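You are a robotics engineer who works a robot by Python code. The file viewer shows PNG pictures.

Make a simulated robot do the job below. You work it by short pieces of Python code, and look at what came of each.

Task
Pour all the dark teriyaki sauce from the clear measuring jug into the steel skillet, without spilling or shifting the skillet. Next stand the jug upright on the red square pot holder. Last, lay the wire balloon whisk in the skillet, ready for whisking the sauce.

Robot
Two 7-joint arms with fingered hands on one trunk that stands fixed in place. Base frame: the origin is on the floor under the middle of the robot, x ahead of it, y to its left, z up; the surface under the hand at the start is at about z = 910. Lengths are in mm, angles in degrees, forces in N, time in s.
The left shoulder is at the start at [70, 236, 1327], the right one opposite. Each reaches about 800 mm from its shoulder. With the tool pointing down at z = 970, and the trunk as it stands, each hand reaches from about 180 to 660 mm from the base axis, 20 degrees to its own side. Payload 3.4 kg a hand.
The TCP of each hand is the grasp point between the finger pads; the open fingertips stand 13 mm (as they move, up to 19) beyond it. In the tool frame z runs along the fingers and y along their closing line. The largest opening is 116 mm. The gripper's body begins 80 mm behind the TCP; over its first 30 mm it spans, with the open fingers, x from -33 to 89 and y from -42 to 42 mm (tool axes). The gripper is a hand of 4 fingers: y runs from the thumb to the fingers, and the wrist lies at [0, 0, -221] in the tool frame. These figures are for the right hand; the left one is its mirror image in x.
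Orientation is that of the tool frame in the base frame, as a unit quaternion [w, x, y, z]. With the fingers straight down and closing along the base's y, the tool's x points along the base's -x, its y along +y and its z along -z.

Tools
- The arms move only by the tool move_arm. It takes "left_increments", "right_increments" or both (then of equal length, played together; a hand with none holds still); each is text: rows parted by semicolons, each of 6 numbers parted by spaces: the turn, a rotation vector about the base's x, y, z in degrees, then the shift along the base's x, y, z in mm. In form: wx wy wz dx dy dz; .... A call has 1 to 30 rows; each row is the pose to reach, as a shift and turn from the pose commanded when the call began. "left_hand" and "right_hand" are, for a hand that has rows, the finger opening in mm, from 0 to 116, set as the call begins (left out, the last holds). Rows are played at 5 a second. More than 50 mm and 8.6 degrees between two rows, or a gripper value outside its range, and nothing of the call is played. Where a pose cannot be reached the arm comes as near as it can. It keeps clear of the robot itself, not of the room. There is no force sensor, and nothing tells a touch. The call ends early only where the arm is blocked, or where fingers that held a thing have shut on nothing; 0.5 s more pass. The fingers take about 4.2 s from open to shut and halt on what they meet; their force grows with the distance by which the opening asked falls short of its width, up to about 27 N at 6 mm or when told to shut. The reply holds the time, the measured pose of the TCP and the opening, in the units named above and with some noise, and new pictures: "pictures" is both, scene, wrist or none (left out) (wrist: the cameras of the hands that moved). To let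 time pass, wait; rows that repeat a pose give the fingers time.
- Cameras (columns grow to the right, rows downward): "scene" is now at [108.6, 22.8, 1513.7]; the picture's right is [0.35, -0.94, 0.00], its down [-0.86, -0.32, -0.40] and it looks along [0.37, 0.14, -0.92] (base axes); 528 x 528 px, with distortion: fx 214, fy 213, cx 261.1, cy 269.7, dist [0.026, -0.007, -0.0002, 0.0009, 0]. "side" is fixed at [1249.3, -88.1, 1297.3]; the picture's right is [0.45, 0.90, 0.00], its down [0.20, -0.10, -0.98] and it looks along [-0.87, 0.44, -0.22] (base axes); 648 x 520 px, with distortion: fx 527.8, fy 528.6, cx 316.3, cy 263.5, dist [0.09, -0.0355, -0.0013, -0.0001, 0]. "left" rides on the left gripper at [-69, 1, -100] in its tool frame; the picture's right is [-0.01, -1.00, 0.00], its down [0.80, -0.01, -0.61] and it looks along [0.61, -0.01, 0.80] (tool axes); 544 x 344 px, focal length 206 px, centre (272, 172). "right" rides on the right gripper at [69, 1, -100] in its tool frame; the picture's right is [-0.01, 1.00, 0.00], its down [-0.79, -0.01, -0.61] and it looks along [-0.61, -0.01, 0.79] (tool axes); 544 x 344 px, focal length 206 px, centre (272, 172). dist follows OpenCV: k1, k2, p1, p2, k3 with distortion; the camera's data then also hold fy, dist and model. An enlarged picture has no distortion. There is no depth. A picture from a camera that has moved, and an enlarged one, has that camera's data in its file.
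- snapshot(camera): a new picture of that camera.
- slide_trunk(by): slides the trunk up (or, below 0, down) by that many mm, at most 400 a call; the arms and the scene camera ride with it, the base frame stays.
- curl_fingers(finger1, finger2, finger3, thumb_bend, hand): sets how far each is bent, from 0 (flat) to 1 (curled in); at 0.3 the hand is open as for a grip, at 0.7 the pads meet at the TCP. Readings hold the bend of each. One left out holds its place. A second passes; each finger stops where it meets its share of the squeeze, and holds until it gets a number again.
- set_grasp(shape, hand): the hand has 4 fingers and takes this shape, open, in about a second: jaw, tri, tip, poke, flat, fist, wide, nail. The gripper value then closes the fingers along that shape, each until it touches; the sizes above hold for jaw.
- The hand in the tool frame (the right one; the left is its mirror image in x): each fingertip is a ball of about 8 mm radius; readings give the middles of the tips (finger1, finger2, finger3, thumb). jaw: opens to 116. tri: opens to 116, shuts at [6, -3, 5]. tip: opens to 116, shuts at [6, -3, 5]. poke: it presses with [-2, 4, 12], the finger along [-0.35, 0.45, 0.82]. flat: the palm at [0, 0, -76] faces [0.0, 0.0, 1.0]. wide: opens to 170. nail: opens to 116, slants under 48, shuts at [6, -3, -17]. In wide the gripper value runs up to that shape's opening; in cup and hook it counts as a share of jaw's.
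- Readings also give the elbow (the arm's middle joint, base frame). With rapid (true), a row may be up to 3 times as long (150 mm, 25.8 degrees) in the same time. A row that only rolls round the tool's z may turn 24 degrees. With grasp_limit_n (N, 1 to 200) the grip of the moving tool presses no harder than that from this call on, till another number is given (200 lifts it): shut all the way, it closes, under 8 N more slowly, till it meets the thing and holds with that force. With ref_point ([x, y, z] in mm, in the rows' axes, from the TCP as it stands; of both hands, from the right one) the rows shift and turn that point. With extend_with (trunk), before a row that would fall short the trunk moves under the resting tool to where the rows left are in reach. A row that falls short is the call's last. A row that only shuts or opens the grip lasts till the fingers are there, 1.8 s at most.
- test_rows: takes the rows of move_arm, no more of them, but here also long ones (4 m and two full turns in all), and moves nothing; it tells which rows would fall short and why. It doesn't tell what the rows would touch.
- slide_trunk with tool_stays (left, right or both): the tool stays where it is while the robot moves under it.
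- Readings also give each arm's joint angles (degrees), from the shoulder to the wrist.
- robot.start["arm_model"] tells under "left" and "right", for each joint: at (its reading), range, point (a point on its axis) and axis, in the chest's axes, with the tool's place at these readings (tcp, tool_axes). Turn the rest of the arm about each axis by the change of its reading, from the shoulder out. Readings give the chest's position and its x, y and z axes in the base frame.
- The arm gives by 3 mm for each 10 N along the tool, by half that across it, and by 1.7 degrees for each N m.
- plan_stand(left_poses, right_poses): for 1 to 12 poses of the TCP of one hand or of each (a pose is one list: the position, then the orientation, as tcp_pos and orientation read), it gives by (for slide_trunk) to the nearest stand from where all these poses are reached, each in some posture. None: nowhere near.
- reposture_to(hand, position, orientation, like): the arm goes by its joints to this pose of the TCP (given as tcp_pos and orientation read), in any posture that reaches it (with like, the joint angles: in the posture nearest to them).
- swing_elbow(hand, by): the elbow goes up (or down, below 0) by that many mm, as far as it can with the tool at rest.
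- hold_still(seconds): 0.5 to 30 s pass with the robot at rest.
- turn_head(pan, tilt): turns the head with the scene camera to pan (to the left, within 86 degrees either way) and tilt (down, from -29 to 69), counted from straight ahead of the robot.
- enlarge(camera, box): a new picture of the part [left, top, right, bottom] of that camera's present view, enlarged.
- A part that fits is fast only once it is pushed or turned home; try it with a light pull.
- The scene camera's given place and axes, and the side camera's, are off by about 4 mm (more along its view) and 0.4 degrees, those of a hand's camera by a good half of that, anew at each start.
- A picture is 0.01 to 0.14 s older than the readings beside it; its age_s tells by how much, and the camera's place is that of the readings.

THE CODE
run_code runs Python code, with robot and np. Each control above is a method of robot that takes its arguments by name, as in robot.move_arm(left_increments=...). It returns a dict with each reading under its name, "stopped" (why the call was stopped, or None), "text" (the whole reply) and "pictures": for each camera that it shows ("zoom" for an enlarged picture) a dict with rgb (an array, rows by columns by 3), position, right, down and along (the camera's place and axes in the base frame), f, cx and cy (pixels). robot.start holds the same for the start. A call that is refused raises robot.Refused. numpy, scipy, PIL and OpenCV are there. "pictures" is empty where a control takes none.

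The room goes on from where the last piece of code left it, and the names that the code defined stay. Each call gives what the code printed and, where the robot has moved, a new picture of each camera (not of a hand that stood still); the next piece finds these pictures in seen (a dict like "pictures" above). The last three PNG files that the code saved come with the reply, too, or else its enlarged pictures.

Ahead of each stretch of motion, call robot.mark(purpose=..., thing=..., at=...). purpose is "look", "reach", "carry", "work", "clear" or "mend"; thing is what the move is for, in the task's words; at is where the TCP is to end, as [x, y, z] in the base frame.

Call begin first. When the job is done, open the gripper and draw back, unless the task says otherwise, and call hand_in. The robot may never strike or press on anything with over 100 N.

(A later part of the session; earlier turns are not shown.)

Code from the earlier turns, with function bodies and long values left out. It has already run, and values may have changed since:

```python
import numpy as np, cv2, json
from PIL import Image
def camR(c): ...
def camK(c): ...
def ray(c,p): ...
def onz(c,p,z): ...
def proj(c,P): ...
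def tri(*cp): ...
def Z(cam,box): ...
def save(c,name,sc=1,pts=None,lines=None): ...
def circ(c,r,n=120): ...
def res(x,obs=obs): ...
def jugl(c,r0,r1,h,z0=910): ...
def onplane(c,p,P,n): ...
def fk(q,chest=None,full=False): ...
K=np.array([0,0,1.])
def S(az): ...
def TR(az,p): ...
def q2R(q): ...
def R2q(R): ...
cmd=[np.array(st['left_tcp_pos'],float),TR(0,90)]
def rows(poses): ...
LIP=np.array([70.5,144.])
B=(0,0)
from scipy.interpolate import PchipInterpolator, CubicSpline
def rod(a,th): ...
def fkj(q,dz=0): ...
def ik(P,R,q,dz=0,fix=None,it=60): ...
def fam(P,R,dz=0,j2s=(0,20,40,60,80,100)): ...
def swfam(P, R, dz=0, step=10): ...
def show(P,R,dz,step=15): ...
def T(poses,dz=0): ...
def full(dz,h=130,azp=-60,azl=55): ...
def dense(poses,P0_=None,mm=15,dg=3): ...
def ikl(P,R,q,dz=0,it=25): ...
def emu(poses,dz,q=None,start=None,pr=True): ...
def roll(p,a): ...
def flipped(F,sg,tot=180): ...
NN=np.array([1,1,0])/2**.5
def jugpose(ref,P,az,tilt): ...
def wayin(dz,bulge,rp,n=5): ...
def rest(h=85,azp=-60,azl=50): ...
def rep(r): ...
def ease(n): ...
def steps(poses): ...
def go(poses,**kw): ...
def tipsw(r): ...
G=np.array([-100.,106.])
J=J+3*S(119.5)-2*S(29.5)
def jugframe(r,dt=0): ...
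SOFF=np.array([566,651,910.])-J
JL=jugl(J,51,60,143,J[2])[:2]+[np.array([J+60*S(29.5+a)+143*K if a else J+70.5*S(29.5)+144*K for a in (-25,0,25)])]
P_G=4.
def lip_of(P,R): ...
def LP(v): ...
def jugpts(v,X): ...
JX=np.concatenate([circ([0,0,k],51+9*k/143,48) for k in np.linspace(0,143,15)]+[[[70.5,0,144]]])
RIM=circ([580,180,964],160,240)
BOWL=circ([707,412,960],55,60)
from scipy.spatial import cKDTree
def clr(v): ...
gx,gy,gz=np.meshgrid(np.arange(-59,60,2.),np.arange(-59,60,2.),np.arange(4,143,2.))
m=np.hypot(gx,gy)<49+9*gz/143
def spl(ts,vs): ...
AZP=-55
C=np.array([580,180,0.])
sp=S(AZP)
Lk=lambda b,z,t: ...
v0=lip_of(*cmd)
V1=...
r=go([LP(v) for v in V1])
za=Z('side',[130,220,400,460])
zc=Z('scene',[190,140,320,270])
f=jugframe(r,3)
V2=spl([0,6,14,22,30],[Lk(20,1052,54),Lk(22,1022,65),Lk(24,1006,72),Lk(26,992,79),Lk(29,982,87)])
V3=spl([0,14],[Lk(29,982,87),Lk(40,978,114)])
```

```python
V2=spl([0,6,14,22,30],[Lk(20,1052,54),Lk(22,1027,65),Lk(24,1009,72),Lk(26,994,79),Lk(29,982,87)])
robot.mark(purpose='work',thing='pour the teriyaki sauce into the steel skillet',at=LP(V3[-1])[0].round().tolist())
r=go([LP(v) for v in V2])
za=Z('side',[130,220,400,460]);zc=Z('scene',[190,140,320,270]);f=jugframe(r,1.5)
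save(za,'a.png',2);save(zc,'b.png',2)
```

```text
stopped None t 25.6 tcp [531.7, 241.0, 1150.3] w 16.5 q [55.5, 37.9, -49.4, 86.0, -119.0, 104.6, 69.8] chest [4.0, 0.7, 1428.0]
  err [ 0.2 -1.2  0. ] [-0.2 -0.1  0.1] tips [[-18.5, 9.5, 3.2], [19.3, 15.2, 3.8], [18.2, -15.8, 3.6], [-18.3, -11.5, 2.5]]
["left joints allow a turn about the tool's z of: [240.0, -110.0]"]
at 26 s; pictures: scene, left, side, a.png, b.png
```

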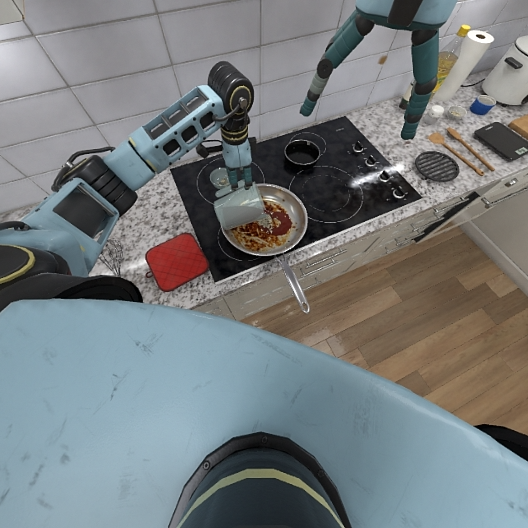

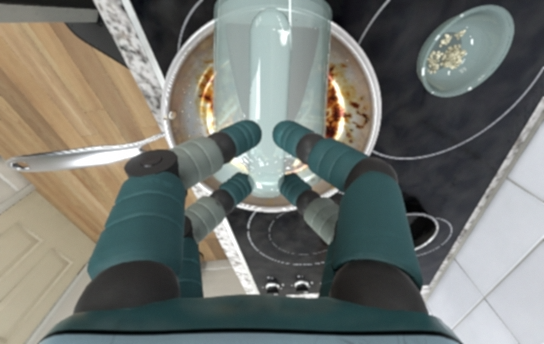

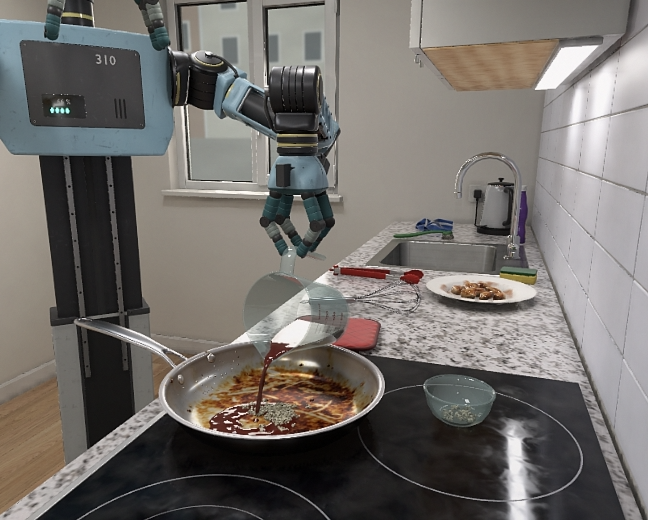

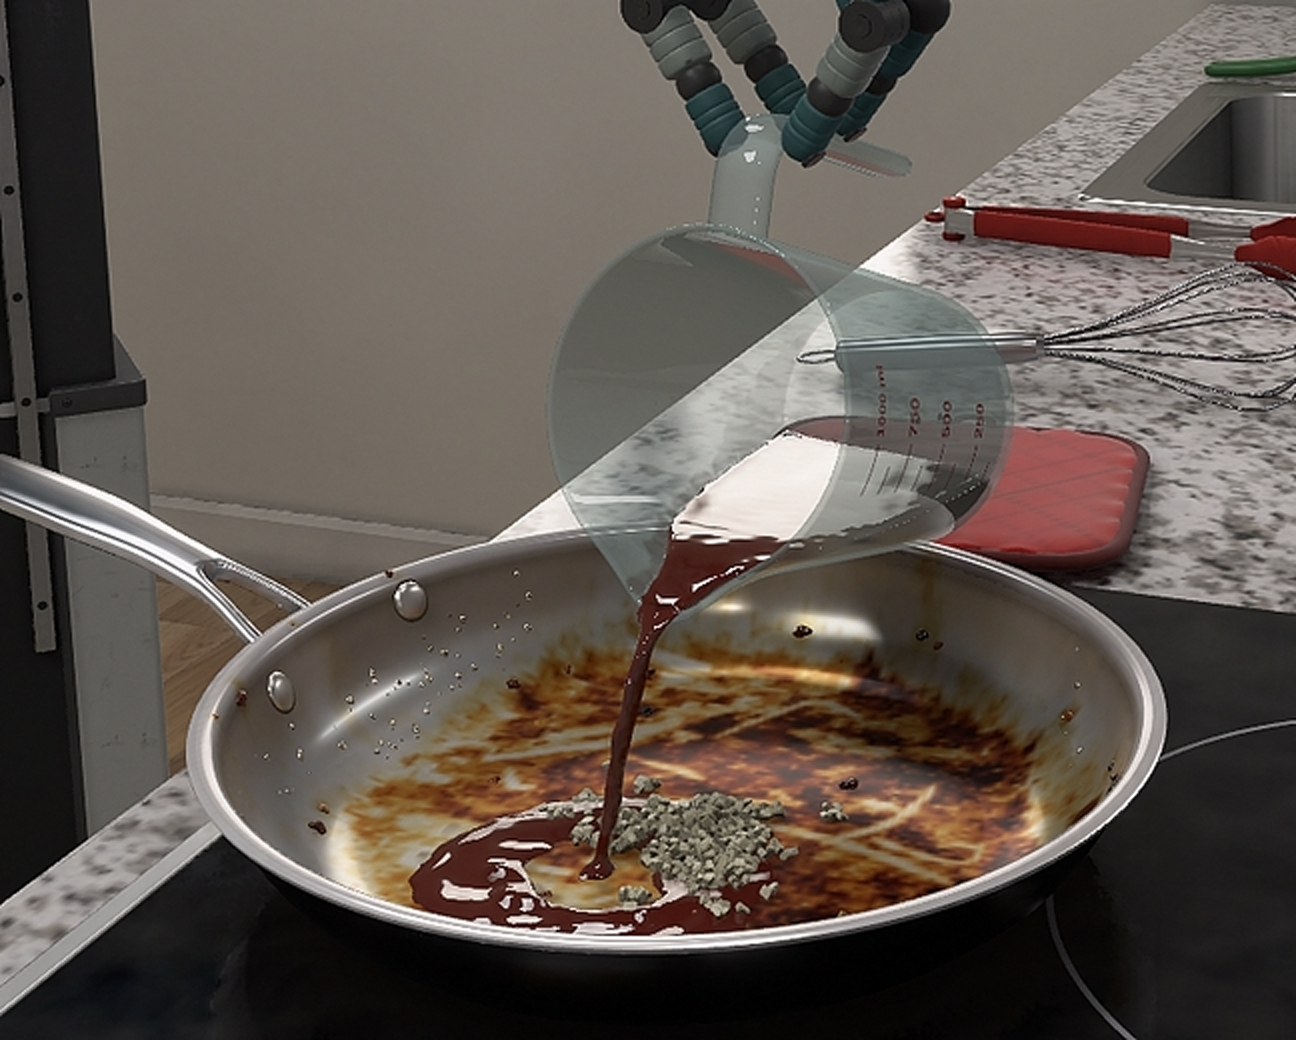

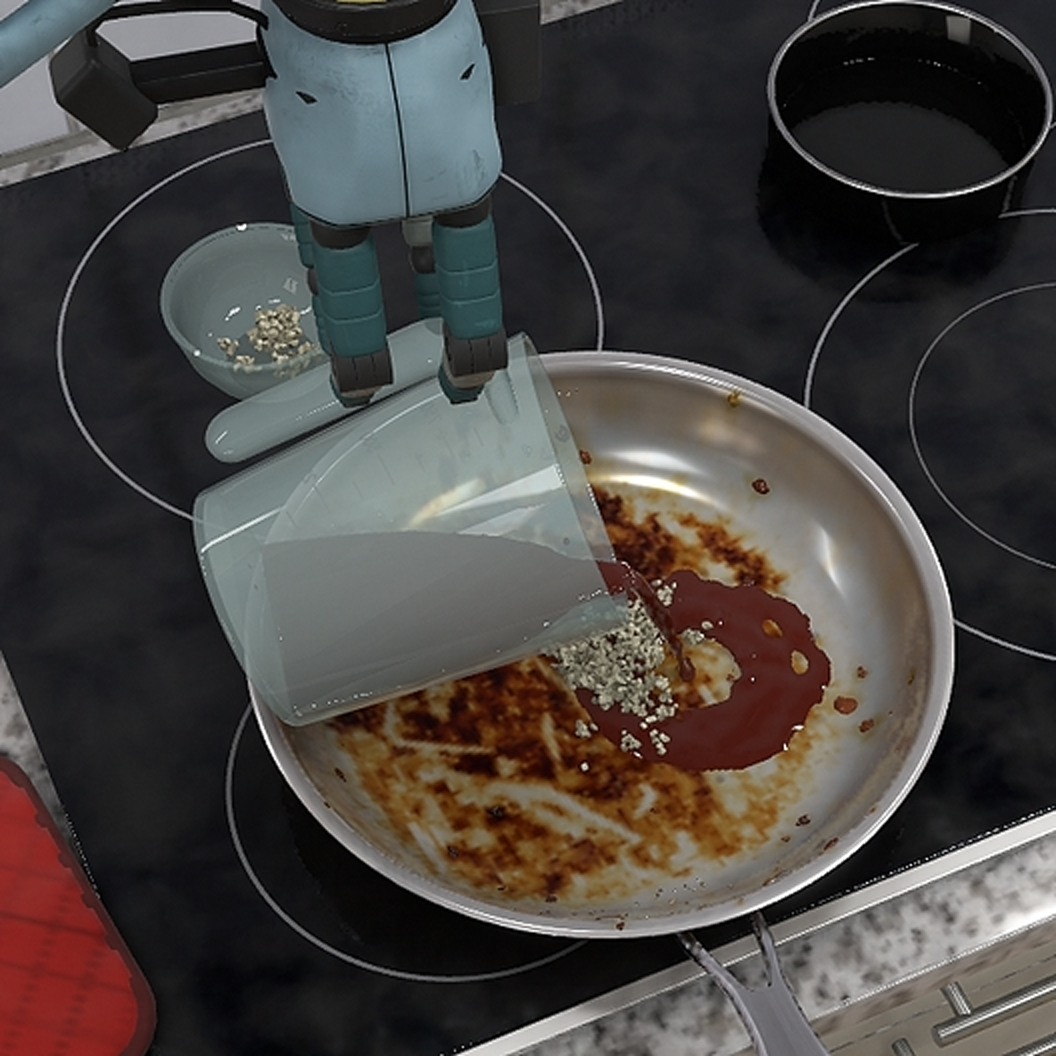

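```python
r3=r;za3,zc3=za,zc
za=Z('side',[230,225,370,375]);zl=Z('left',[172,0,372,220])
im=[]
for dt in (-5,-9):
    f=jugframe(r,dt);save(za,'t.png',1,lines=[f(l)+[-1.5,-3,0] for l in JL]);im.append(np.array(Image.open('t.png')))
    X=f(JX@np.array([S(29.5),S(119.5),K])+J);print(dt,cKDTree(RIM).query(X)[0].min(),X[:,2].min())
import os;os.remove('t.png')
Image.fromarray(np.hstack(im)).save('a.png');save(za,'b.png',2);save(zl,'c.png',2)
```

```text
-5 20.134627024816474 981.7279989276722
-9 24.814179892818355 977.0651692615513
at 29 s; pictures: a.png, b.png, c.png
```

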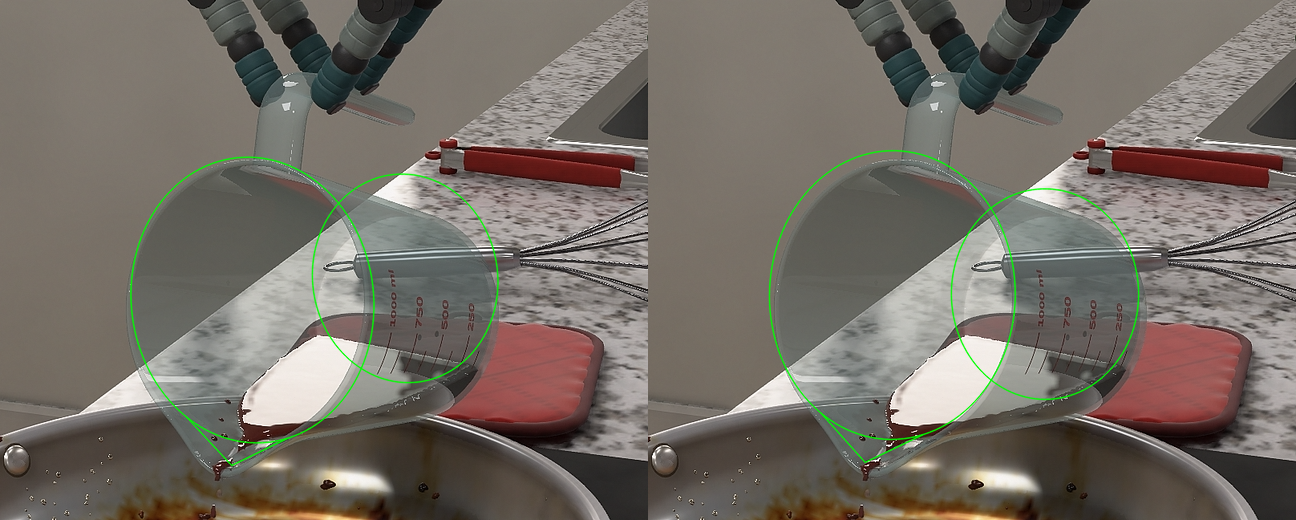

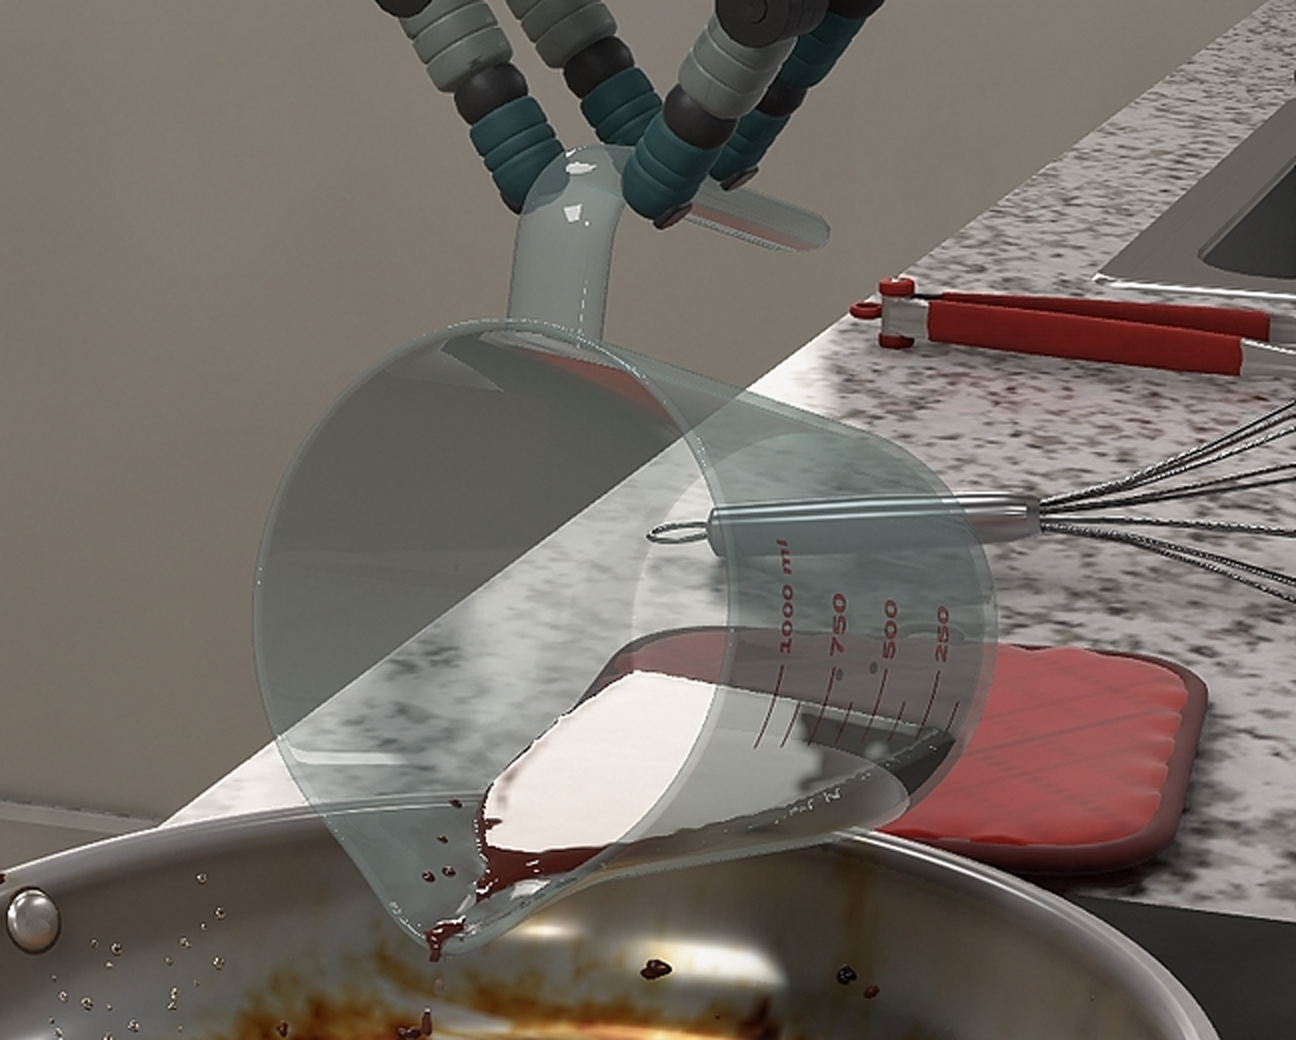

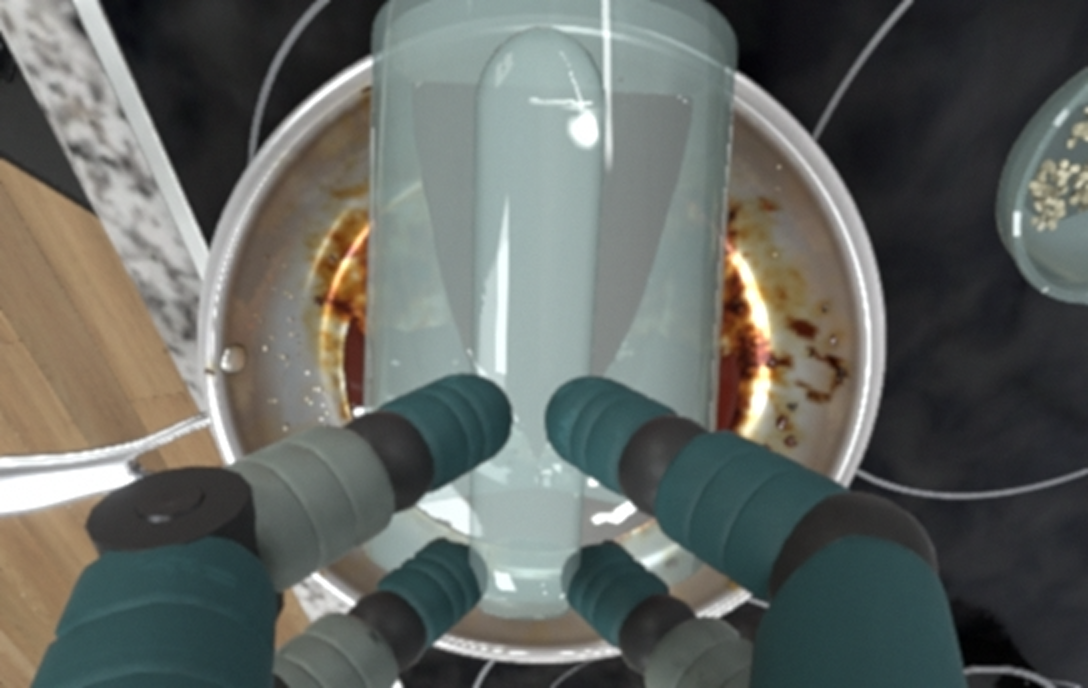

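```python
def setgrip(pg,up=(-93.3,124.4)):
    global P_G,G
    P_G=pg;p=np.radians(pg);G=np.array(up)-4.2*np.array([np.cos(p),-np.sin(p)])-19*np.array([np.sin(p),np.cos(p)])
JM=[circ([0,0,0],51),circ([0,0,143],60),np.array([60*S(-25)+143*K,[70.5,0,144],60*S(25)+143*K]),np.array([[s,0,k] for s,k in [(-93.7,27),(-97.3,110),(-94,122),(-88,130),(-80,133),(-62,133)]])]
def meas(r): return np.array(r['left_tcp_pos']),q2R(r['left_orientation'])
def ov(c,v,off=(-1.5,-2.5,-1)):
    save(c,'t.png',2,lines=[jugpts(v,l)+off for l in JM]);a=np.array(Image.open('t.png'));os.remove('t.png');return a
setgrip(17.5);v=lip_of(*meas(r3));print(v,clr(v))
Image.fromarray(ov(za,v)).save('a.png');Image.fromarray(ov(za3,v)).save('b.png')
v0=lip_of(*cmd)
def BV(P,az,t=0): return lip_of(*jugpose(B,P,az,t))
V4=spl([0,5,9,14,20,26,30],[v0,Lk(0,1062,55),[580,205,1100,-52,39],[600,300,1130,-38,22],[628,480,1140,-9,8],BV(J+[2,-40,55],22,0),BV(J+22*K,29.5)])
print([clr(v)[:3] for v in V4]);print(steps([LP(v) for v in V4]).max(0),T([LP(v) for v in V4]))
```

```text
[580.5 171.5 994.6 -54.9  73.3] [23, 146, 972, 379]
[[23, 147, 974], [26, 150, 979], [31, 152, 985], [37, 154, 991], [42, 155, 995], [45, 153, 997], [47, 151, 999], [47, 148, 1000], [47, 144, 1000], [45, 139, 1001], [43, 133, 1002], [41, 127, 1003], [40, 119, 1004], [40, 112, 1004], [43, 105, 1003], [50, 98, 1003], [62, 92, 1002], [78, 88, 1002], [96, 88, 1001], [113, 91, 1000], [131, 95, 998], [150, 101, 993], [170, 109, 987], [190, 119, 980], [208, 130, 973], [223, 140, 966], [236, 151, 958], [248, 161, 947], [257, 170, 937], [261, 173, 933]]
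[19.   6.2] every row is in reach
at 32 s; pictures: scene, side, a.png, b.png
```

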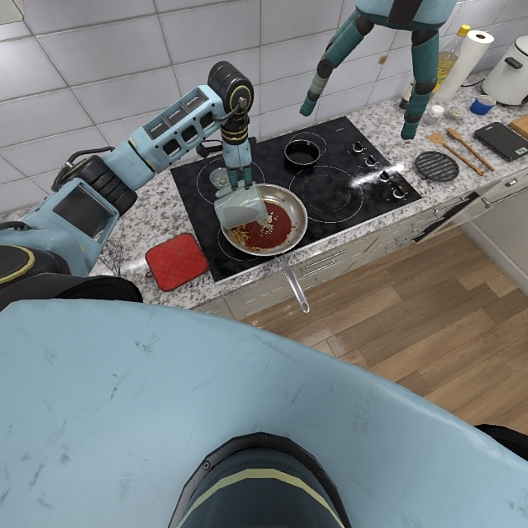

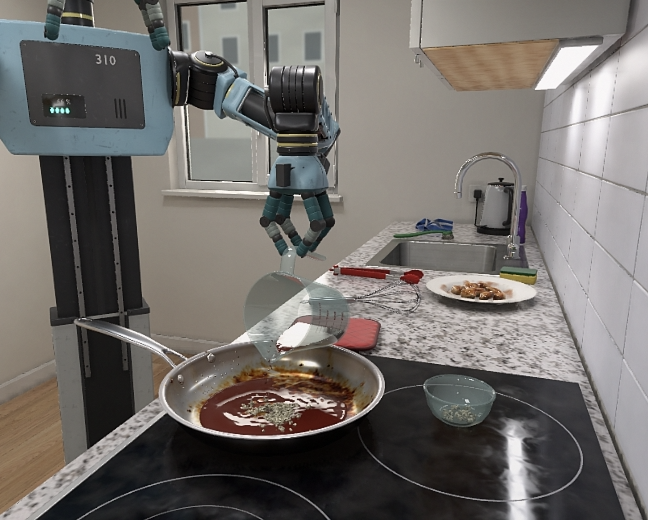

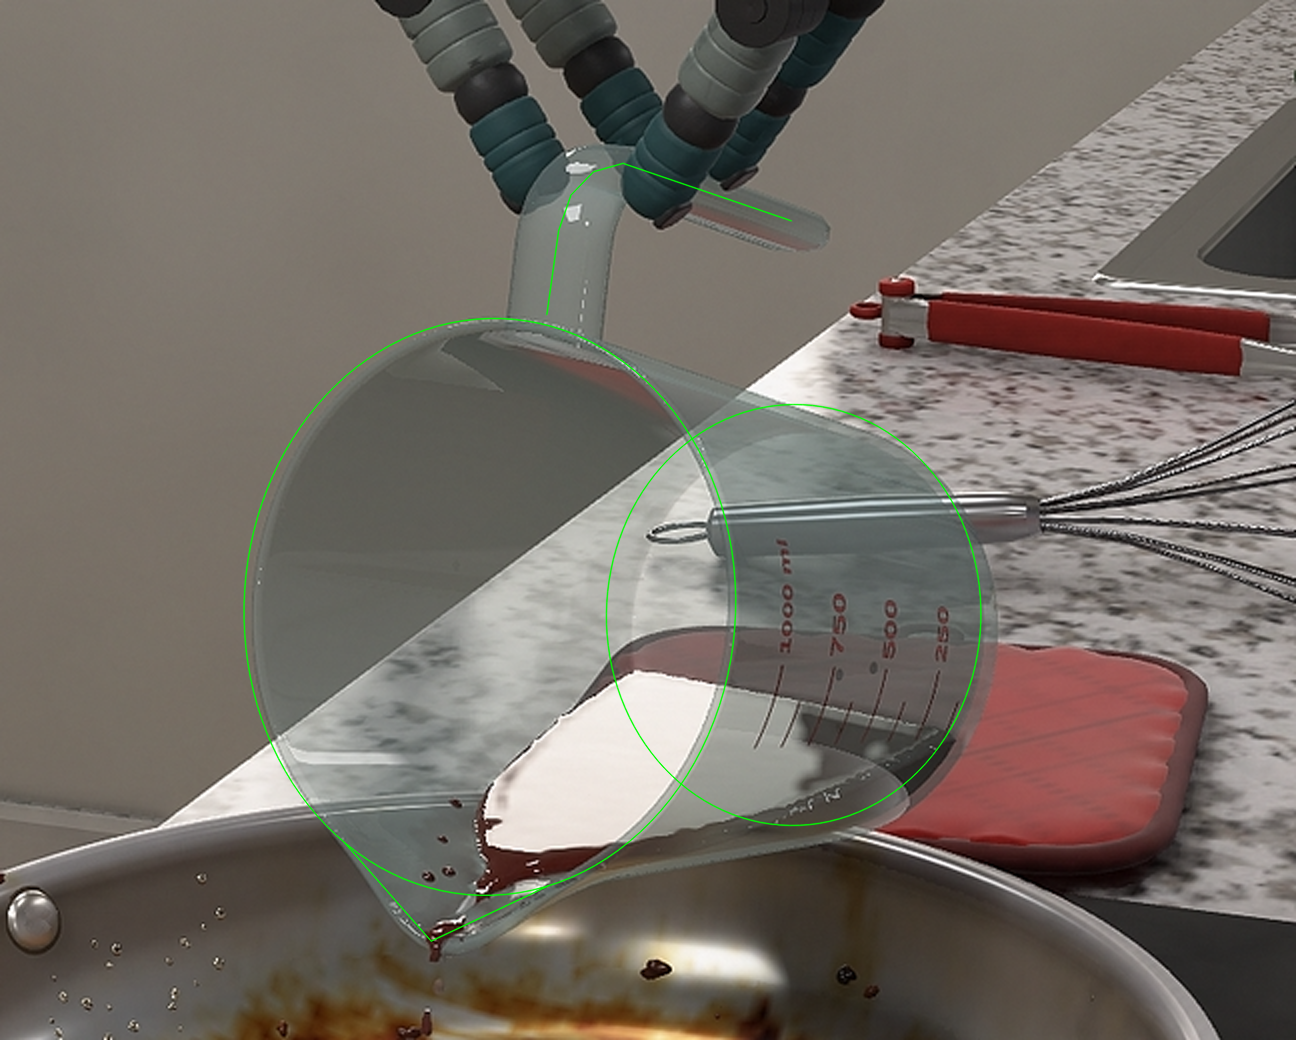

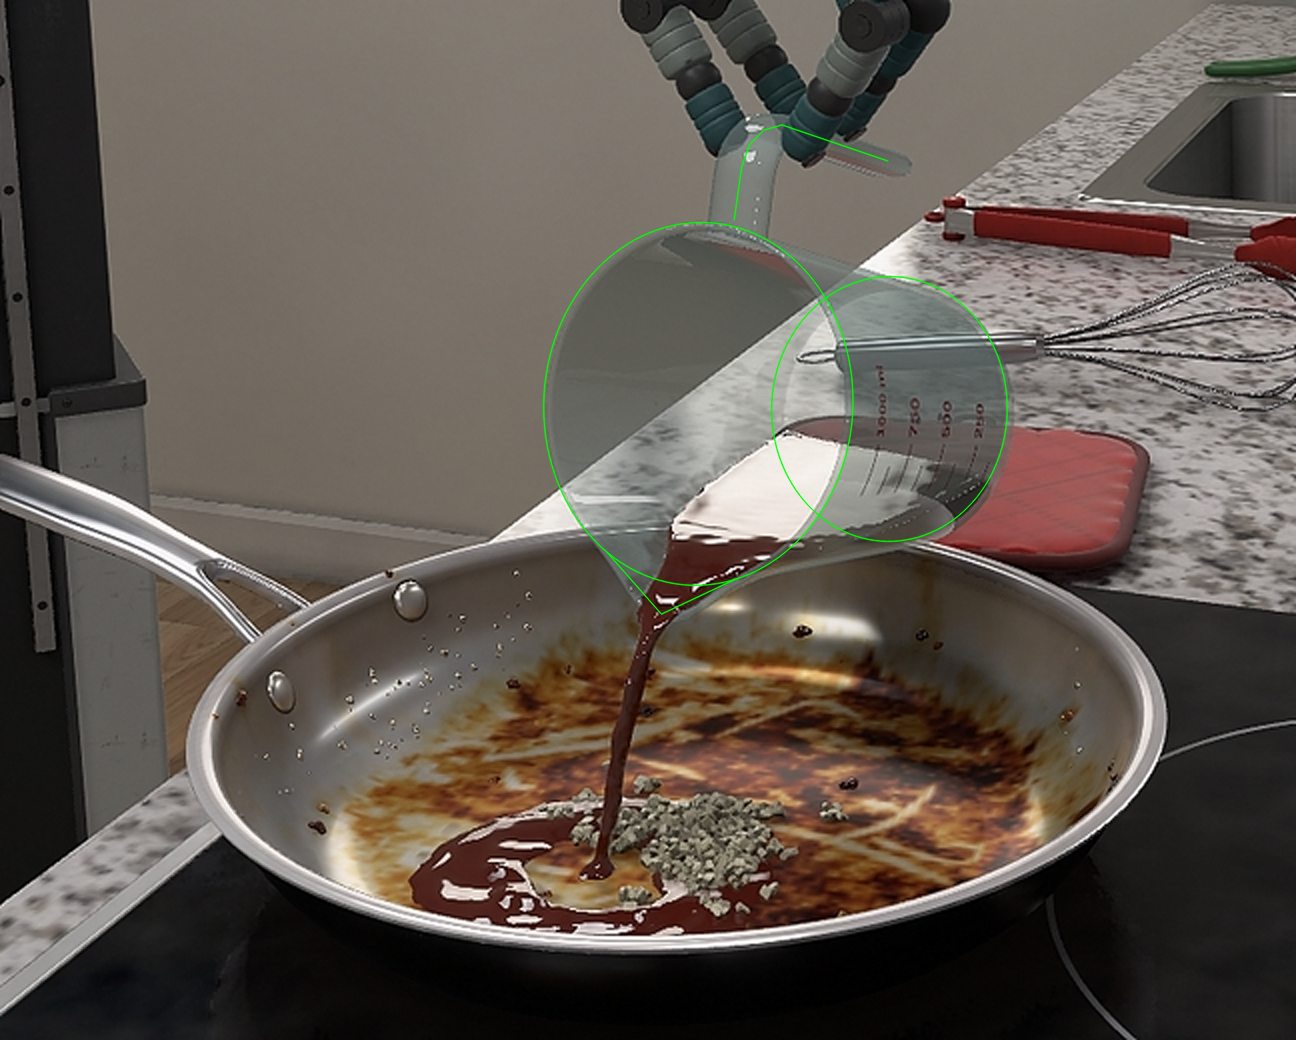

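```python
V4=spl([0,5,9,13],[v0,Lk(0,1056,58),[578,190,1108,-53,39],[588,230,1138,-47,24]])
print([clr(v)[::2] for v in V4])
robot.mark(purpose='mend',thing='clear measuring jug',at=jugpose(B,J,29.5,0)[0].round().tolist())
r=go([LP(v) for v in V4]);v=lip_of(*meas(r))
za=Z('side',[240,200,410,360]);zl=Z('left',[172,0,372,220]);zc=Z('scene',[180,130,280,230])
Image.fromarray(ov(za,v)).save('a.png');save(zl,'b.png',2);save(zc,'c.png',2)
```

```text
[[23, 974], [25, 979], [30, 985], [35, 991], [40, 996], [46, 1000], [51, 1003], [57, 1006], [60, 1008], [61, 1010], [60, 1012], [59, 1014], [59, 1014]]
stopped None t 35.5 tcp [470.0, 357.3, 1175.2] w 15.5 q [9.4, 101.3, -36.2, 108.1, -31.2, 30.5, 14.0] chest [4.3, 1.7, 1427.9]
  err [ 0.2  0.5 -0.1] [-0.   0.2 -0.1] tips [[-18.5, 9.5, 3.2], [19.3, 15.2, 3.8], [18.9, -15.9, 3.3], [-18.8, -11.5, 3.2]]
["left joints allow a turn about the tool's z of: [190.0, -230.0]"]
at 36 s; pictures: scene, left, side, a.png, b.png, c.png
```

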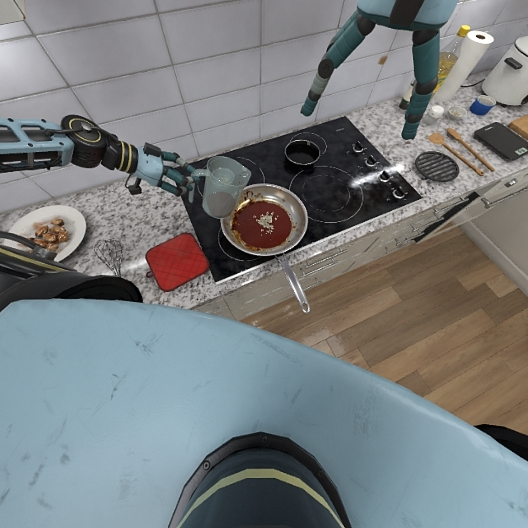

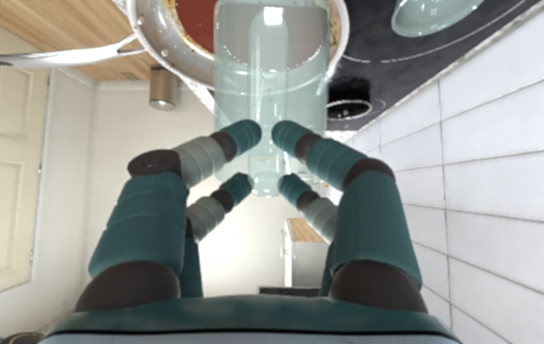

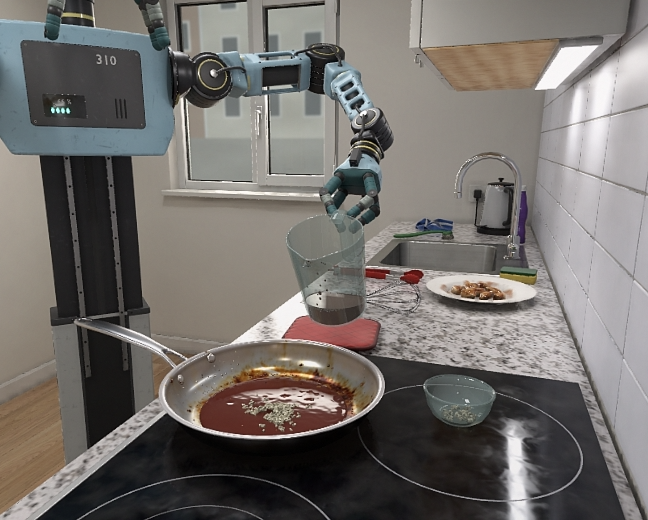

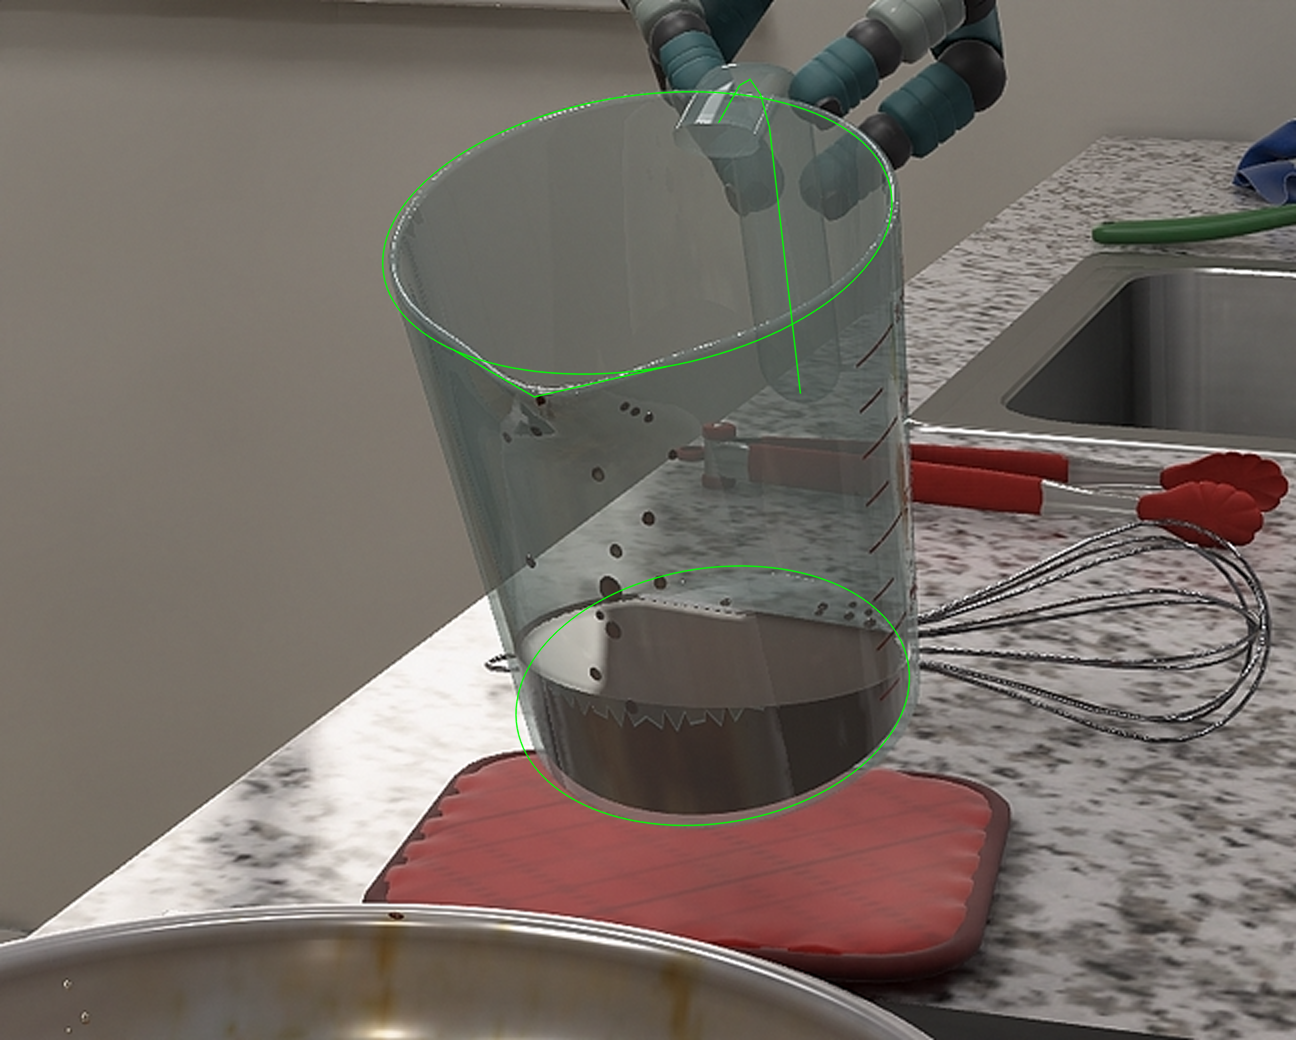

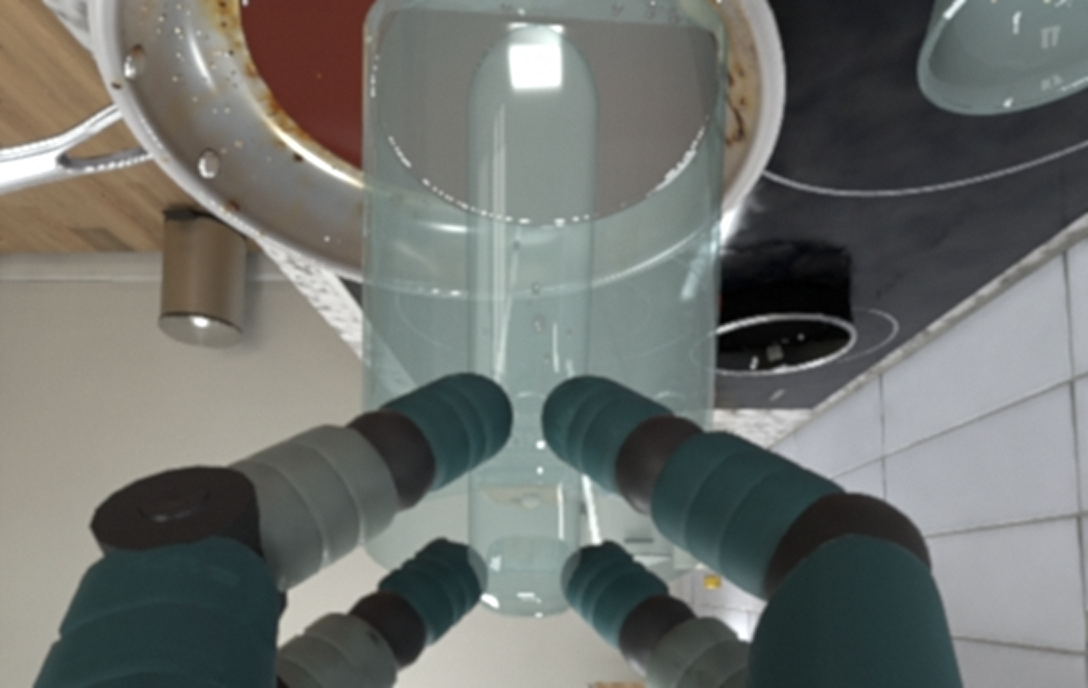

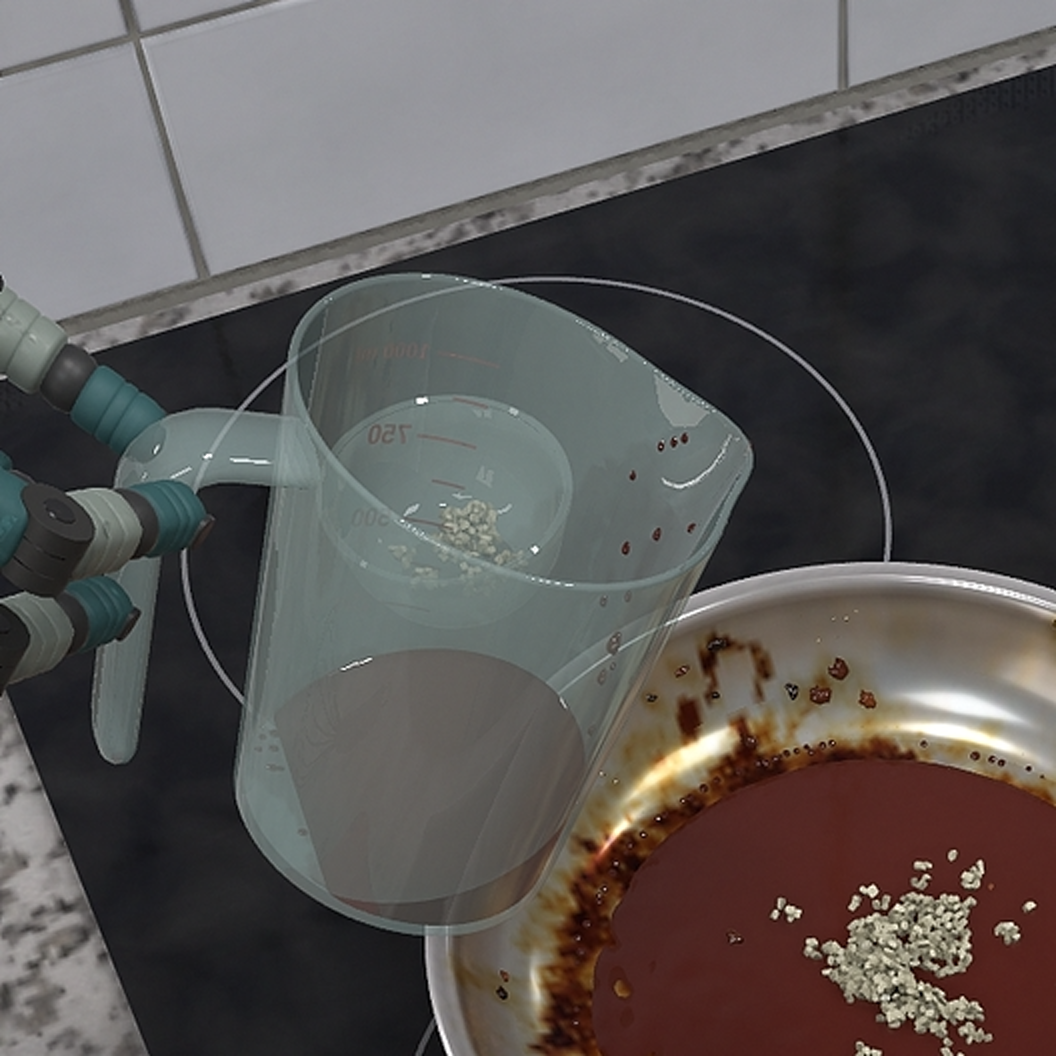

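```python
setgrip(18.);v0=lip_of(*cmd)
V5=spl([0,6,12,17,21],[v0,[612,370,1135,-28,11],[628,540,1125,0,3],BV(J+[1,-25,45],24,0),BV(J+16*K,29.5)])
ps5=[LP(v) for v in V5];print([clr(v) for v in V5],steps(ps5).max(0))
down=jugpose(B,J,29.5,0)
def pour2(azl=40):
    return [jugpose(B,J,29.5,0),jugpose(B,J+40*K,29.5,0)]+[LP(np.array(v,float)) for v in ([635,620,1137,17,6],[625,445,1135,-15,15],[590,265,1108,-44,31],Lk(20,1052,54),Lk(24,1009,72),Lk(29,982,87),Lk(40,978,108),Lk(24,1020,72),Lk(20,1105,35))]+[jugpose(B,[540,350,1000],-25,0),jugpose(B,[450,400,980],15,0),jugpose(B,[340,415,950],azl-5,0),jugpose(B,[320,415,920],azl,0),jugpose(B,np.array([320,415,925])-35*S(azl),azl,0)]
setgrip(4.5,(-93.5,122))
print(T(ps5[2::3]+[down]+pour2()))
emu(ps5[2::3]+[down]+pour2(),100,r['left_joint angles'],tuple(cmd))
setgrip(18.)
```

```text
[[57, 132, 1014, 343], [51, 124, 1011, 330], [44, 112, 1008, 312], [40, 101, 1004, 292], [40, 91, 1000, 272], [48, 85, 997, 254], [60, 81, 995, 237], [75, 80, 993, 220], [94, 81, 990, 202], [113, 85, 988, 184], [133, 91, 985, 168], [152, 99, 982, 152], [171, 109, 979, 137], [190, 121, 974, 121], [209, 133, 968, 104], [226, 144, 962, 89], [237, 153, 956, 78], [246, 159, 948, 70], [253, 166, 939, 64], [258, 171, 931, 60], [260, 172, 927, 59]] [23.2  5.7]
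every row is in reach
1 [ 20. 101. -53. 104. -11.  28.  -7.] 0 elb [  76.  509. 1462.] wr [ 328.  510. 1290.]
2 [ 34. 100. -77.  99.  25.  28. -40.] 0 elb [  64.  510. 1448.] wr [ 284.  544. 1240.]
3 [ 41.  99. -91.  96.  57.  29. -66.] 0 elb [  61.  511. 1437.] wr [ 256.  551. 1206.]
4 [ 44.  95. -98.  95.  89.  33. -90.] 0 elb [  69.  511. 1423.] wr [ 246.  540. 1177.]
5 [  44.   89.  -99.   94.  120.   41. -111.] 0 elb [  89.  509. 1400.] wr [ 261.  512. 1149.]
6 [  43.   82.  -99.   88.  134.   46. -118.] 0 elb [ 112.  503. 1376.] wr [ 284.  500. 1125.]
7 [  42.   77. -100.   82.  137.   48. -117.] 0 elb [ 126.  497. 1359.] wr [ 292.  499. 1103.]
8 [  41.   74. -100.   78.  136.   49. -115.] 0 elb [ 133.  492. 1348.] wr [ 292.  499. 1087.]
9 [  36.   63. -101.   64.  128.   63. -104.] 0 elb [ 152.  468. 1304.] wr [ 286.  496. 1032.]
10 [  39.   72. -100.   76.  129.   63. -109.] 0 elb [ 136.  487. 1337.] wr [ 286.  496. 1072.]
11 [  44.   90.  -99.   96.  118.   49. -111.] 0 elb [  86.  510. 1404.] wr [ 261.  506. 1155.]
12 [ 42. 100. -91.  99.  61.  32. -70.] 0 elb [  56.  510. 1442.] wr [ 255.  544. 1214.]
13 [ 20.  98. -51. 103. -16.  31.  -4.] 0 elb [  81.  510. 1449.] wr [ 341.  506. 1289.]
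14 [ 26.  74. -30. 106. -87.  64.  54.] 0 elb [ 132.  495. 1357.] wr [ 421.  400. 1354.]
15 [  46.   55.  -42.   98. -107.   90.   67.] 0 elb [ 209.  448. 1321.] wr [ 479.  317. 1373.]
16 [  58.   39.  -53.   84. -117.  103.   70.] 0 elb [ 272.  389. 1321.] wr [ 533.  239. 1371.]
17 [  73.   11.  -66.   46. -126.  113.   63.] 0 elb [ 334.  265. 1358.] wr [ 609.  132. 1356.]
18 [  47.   55.  -41.   99. -107.   91.   67.] 0 elb [ 211.  448. 1324.] wr [ 479.  317. 1384.]
19 [  1.  93. -24. 104. -38.  38.  13.] 0 elb [  96.  510. 1432.] wr [ 373.  469. 1310.]
20 [ 11.  85. -70.  94.  64.  53. -85.] 0 elb [  90.  506. 1379.] wr [ 250.  485. 1121.]
21 [  -1.   77.  -75.  119.  110.   85. -134.] 0 elb [  75.  496. 1338.] wr [ 141.  317. 1101.]
22 [ -10.   61.  -78.  116.  112.  110. -140.] 0 elb [  50.  461. 1270.] wr [  78.  231. 1071.]
23 [ -10.   53.  -77.  108.  114.  113. -138.] 0 elb [  43.  437. 1241.] wr [  75.  209. 1041.]
24 [ -19.   49.  -72.  108.  107.  113. -141.] 0 elb [  14.  424. 1234.] wr [  48.  187. 1046.]
at 39 s; pictures: scene, side
```

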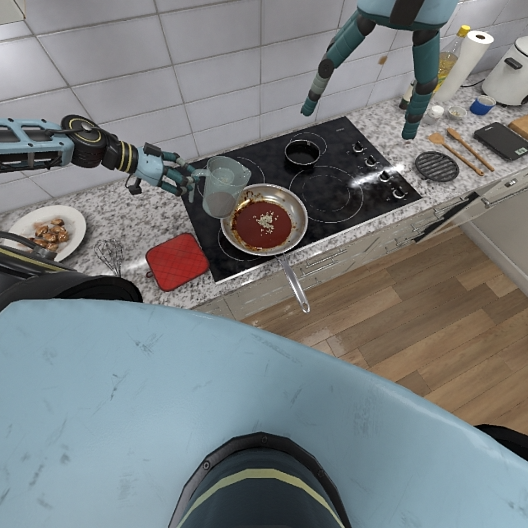

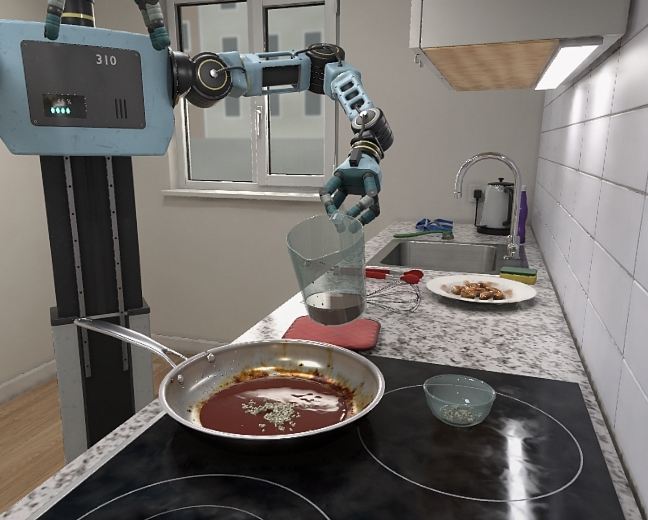

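```python
r=go(ps5);v=lip_of(*meas(r))
za=Z('side',[410,245,560,375]);zl=Z('left',[172,0,372,220]);zb=Z('side',[425,255,505,335])
Image.fromarray(ov(za,v,SOFF)).save('a.png');save(zl,'b.png',2);save(zb,'c.png',2,pts=tipsw(r)+SOFF)
```

```text
stopped None t 47.3 tcp [475.5, 602.1, 1035.4] w 14.4 q [41.0, 78.0, -98.1, 83.7, 136.9, 48.8, -117.7] chest [4.3, 2.6, 1427.9]
  err [ 0.7 -0.9  0.5] [-0.2  0.  -0.1] tips [[-19.3, 9.5, 4.2], [19.3, 15.2, 3.8], [18.9, -15.9, 3.3], [-18.8, -11.5, 3.2]]
["left joints allow a turn about the tool's z of: [60.0, -290.0]"]
at 47 s; pictures: scene, left, side, a.png, b.png, c.png
```

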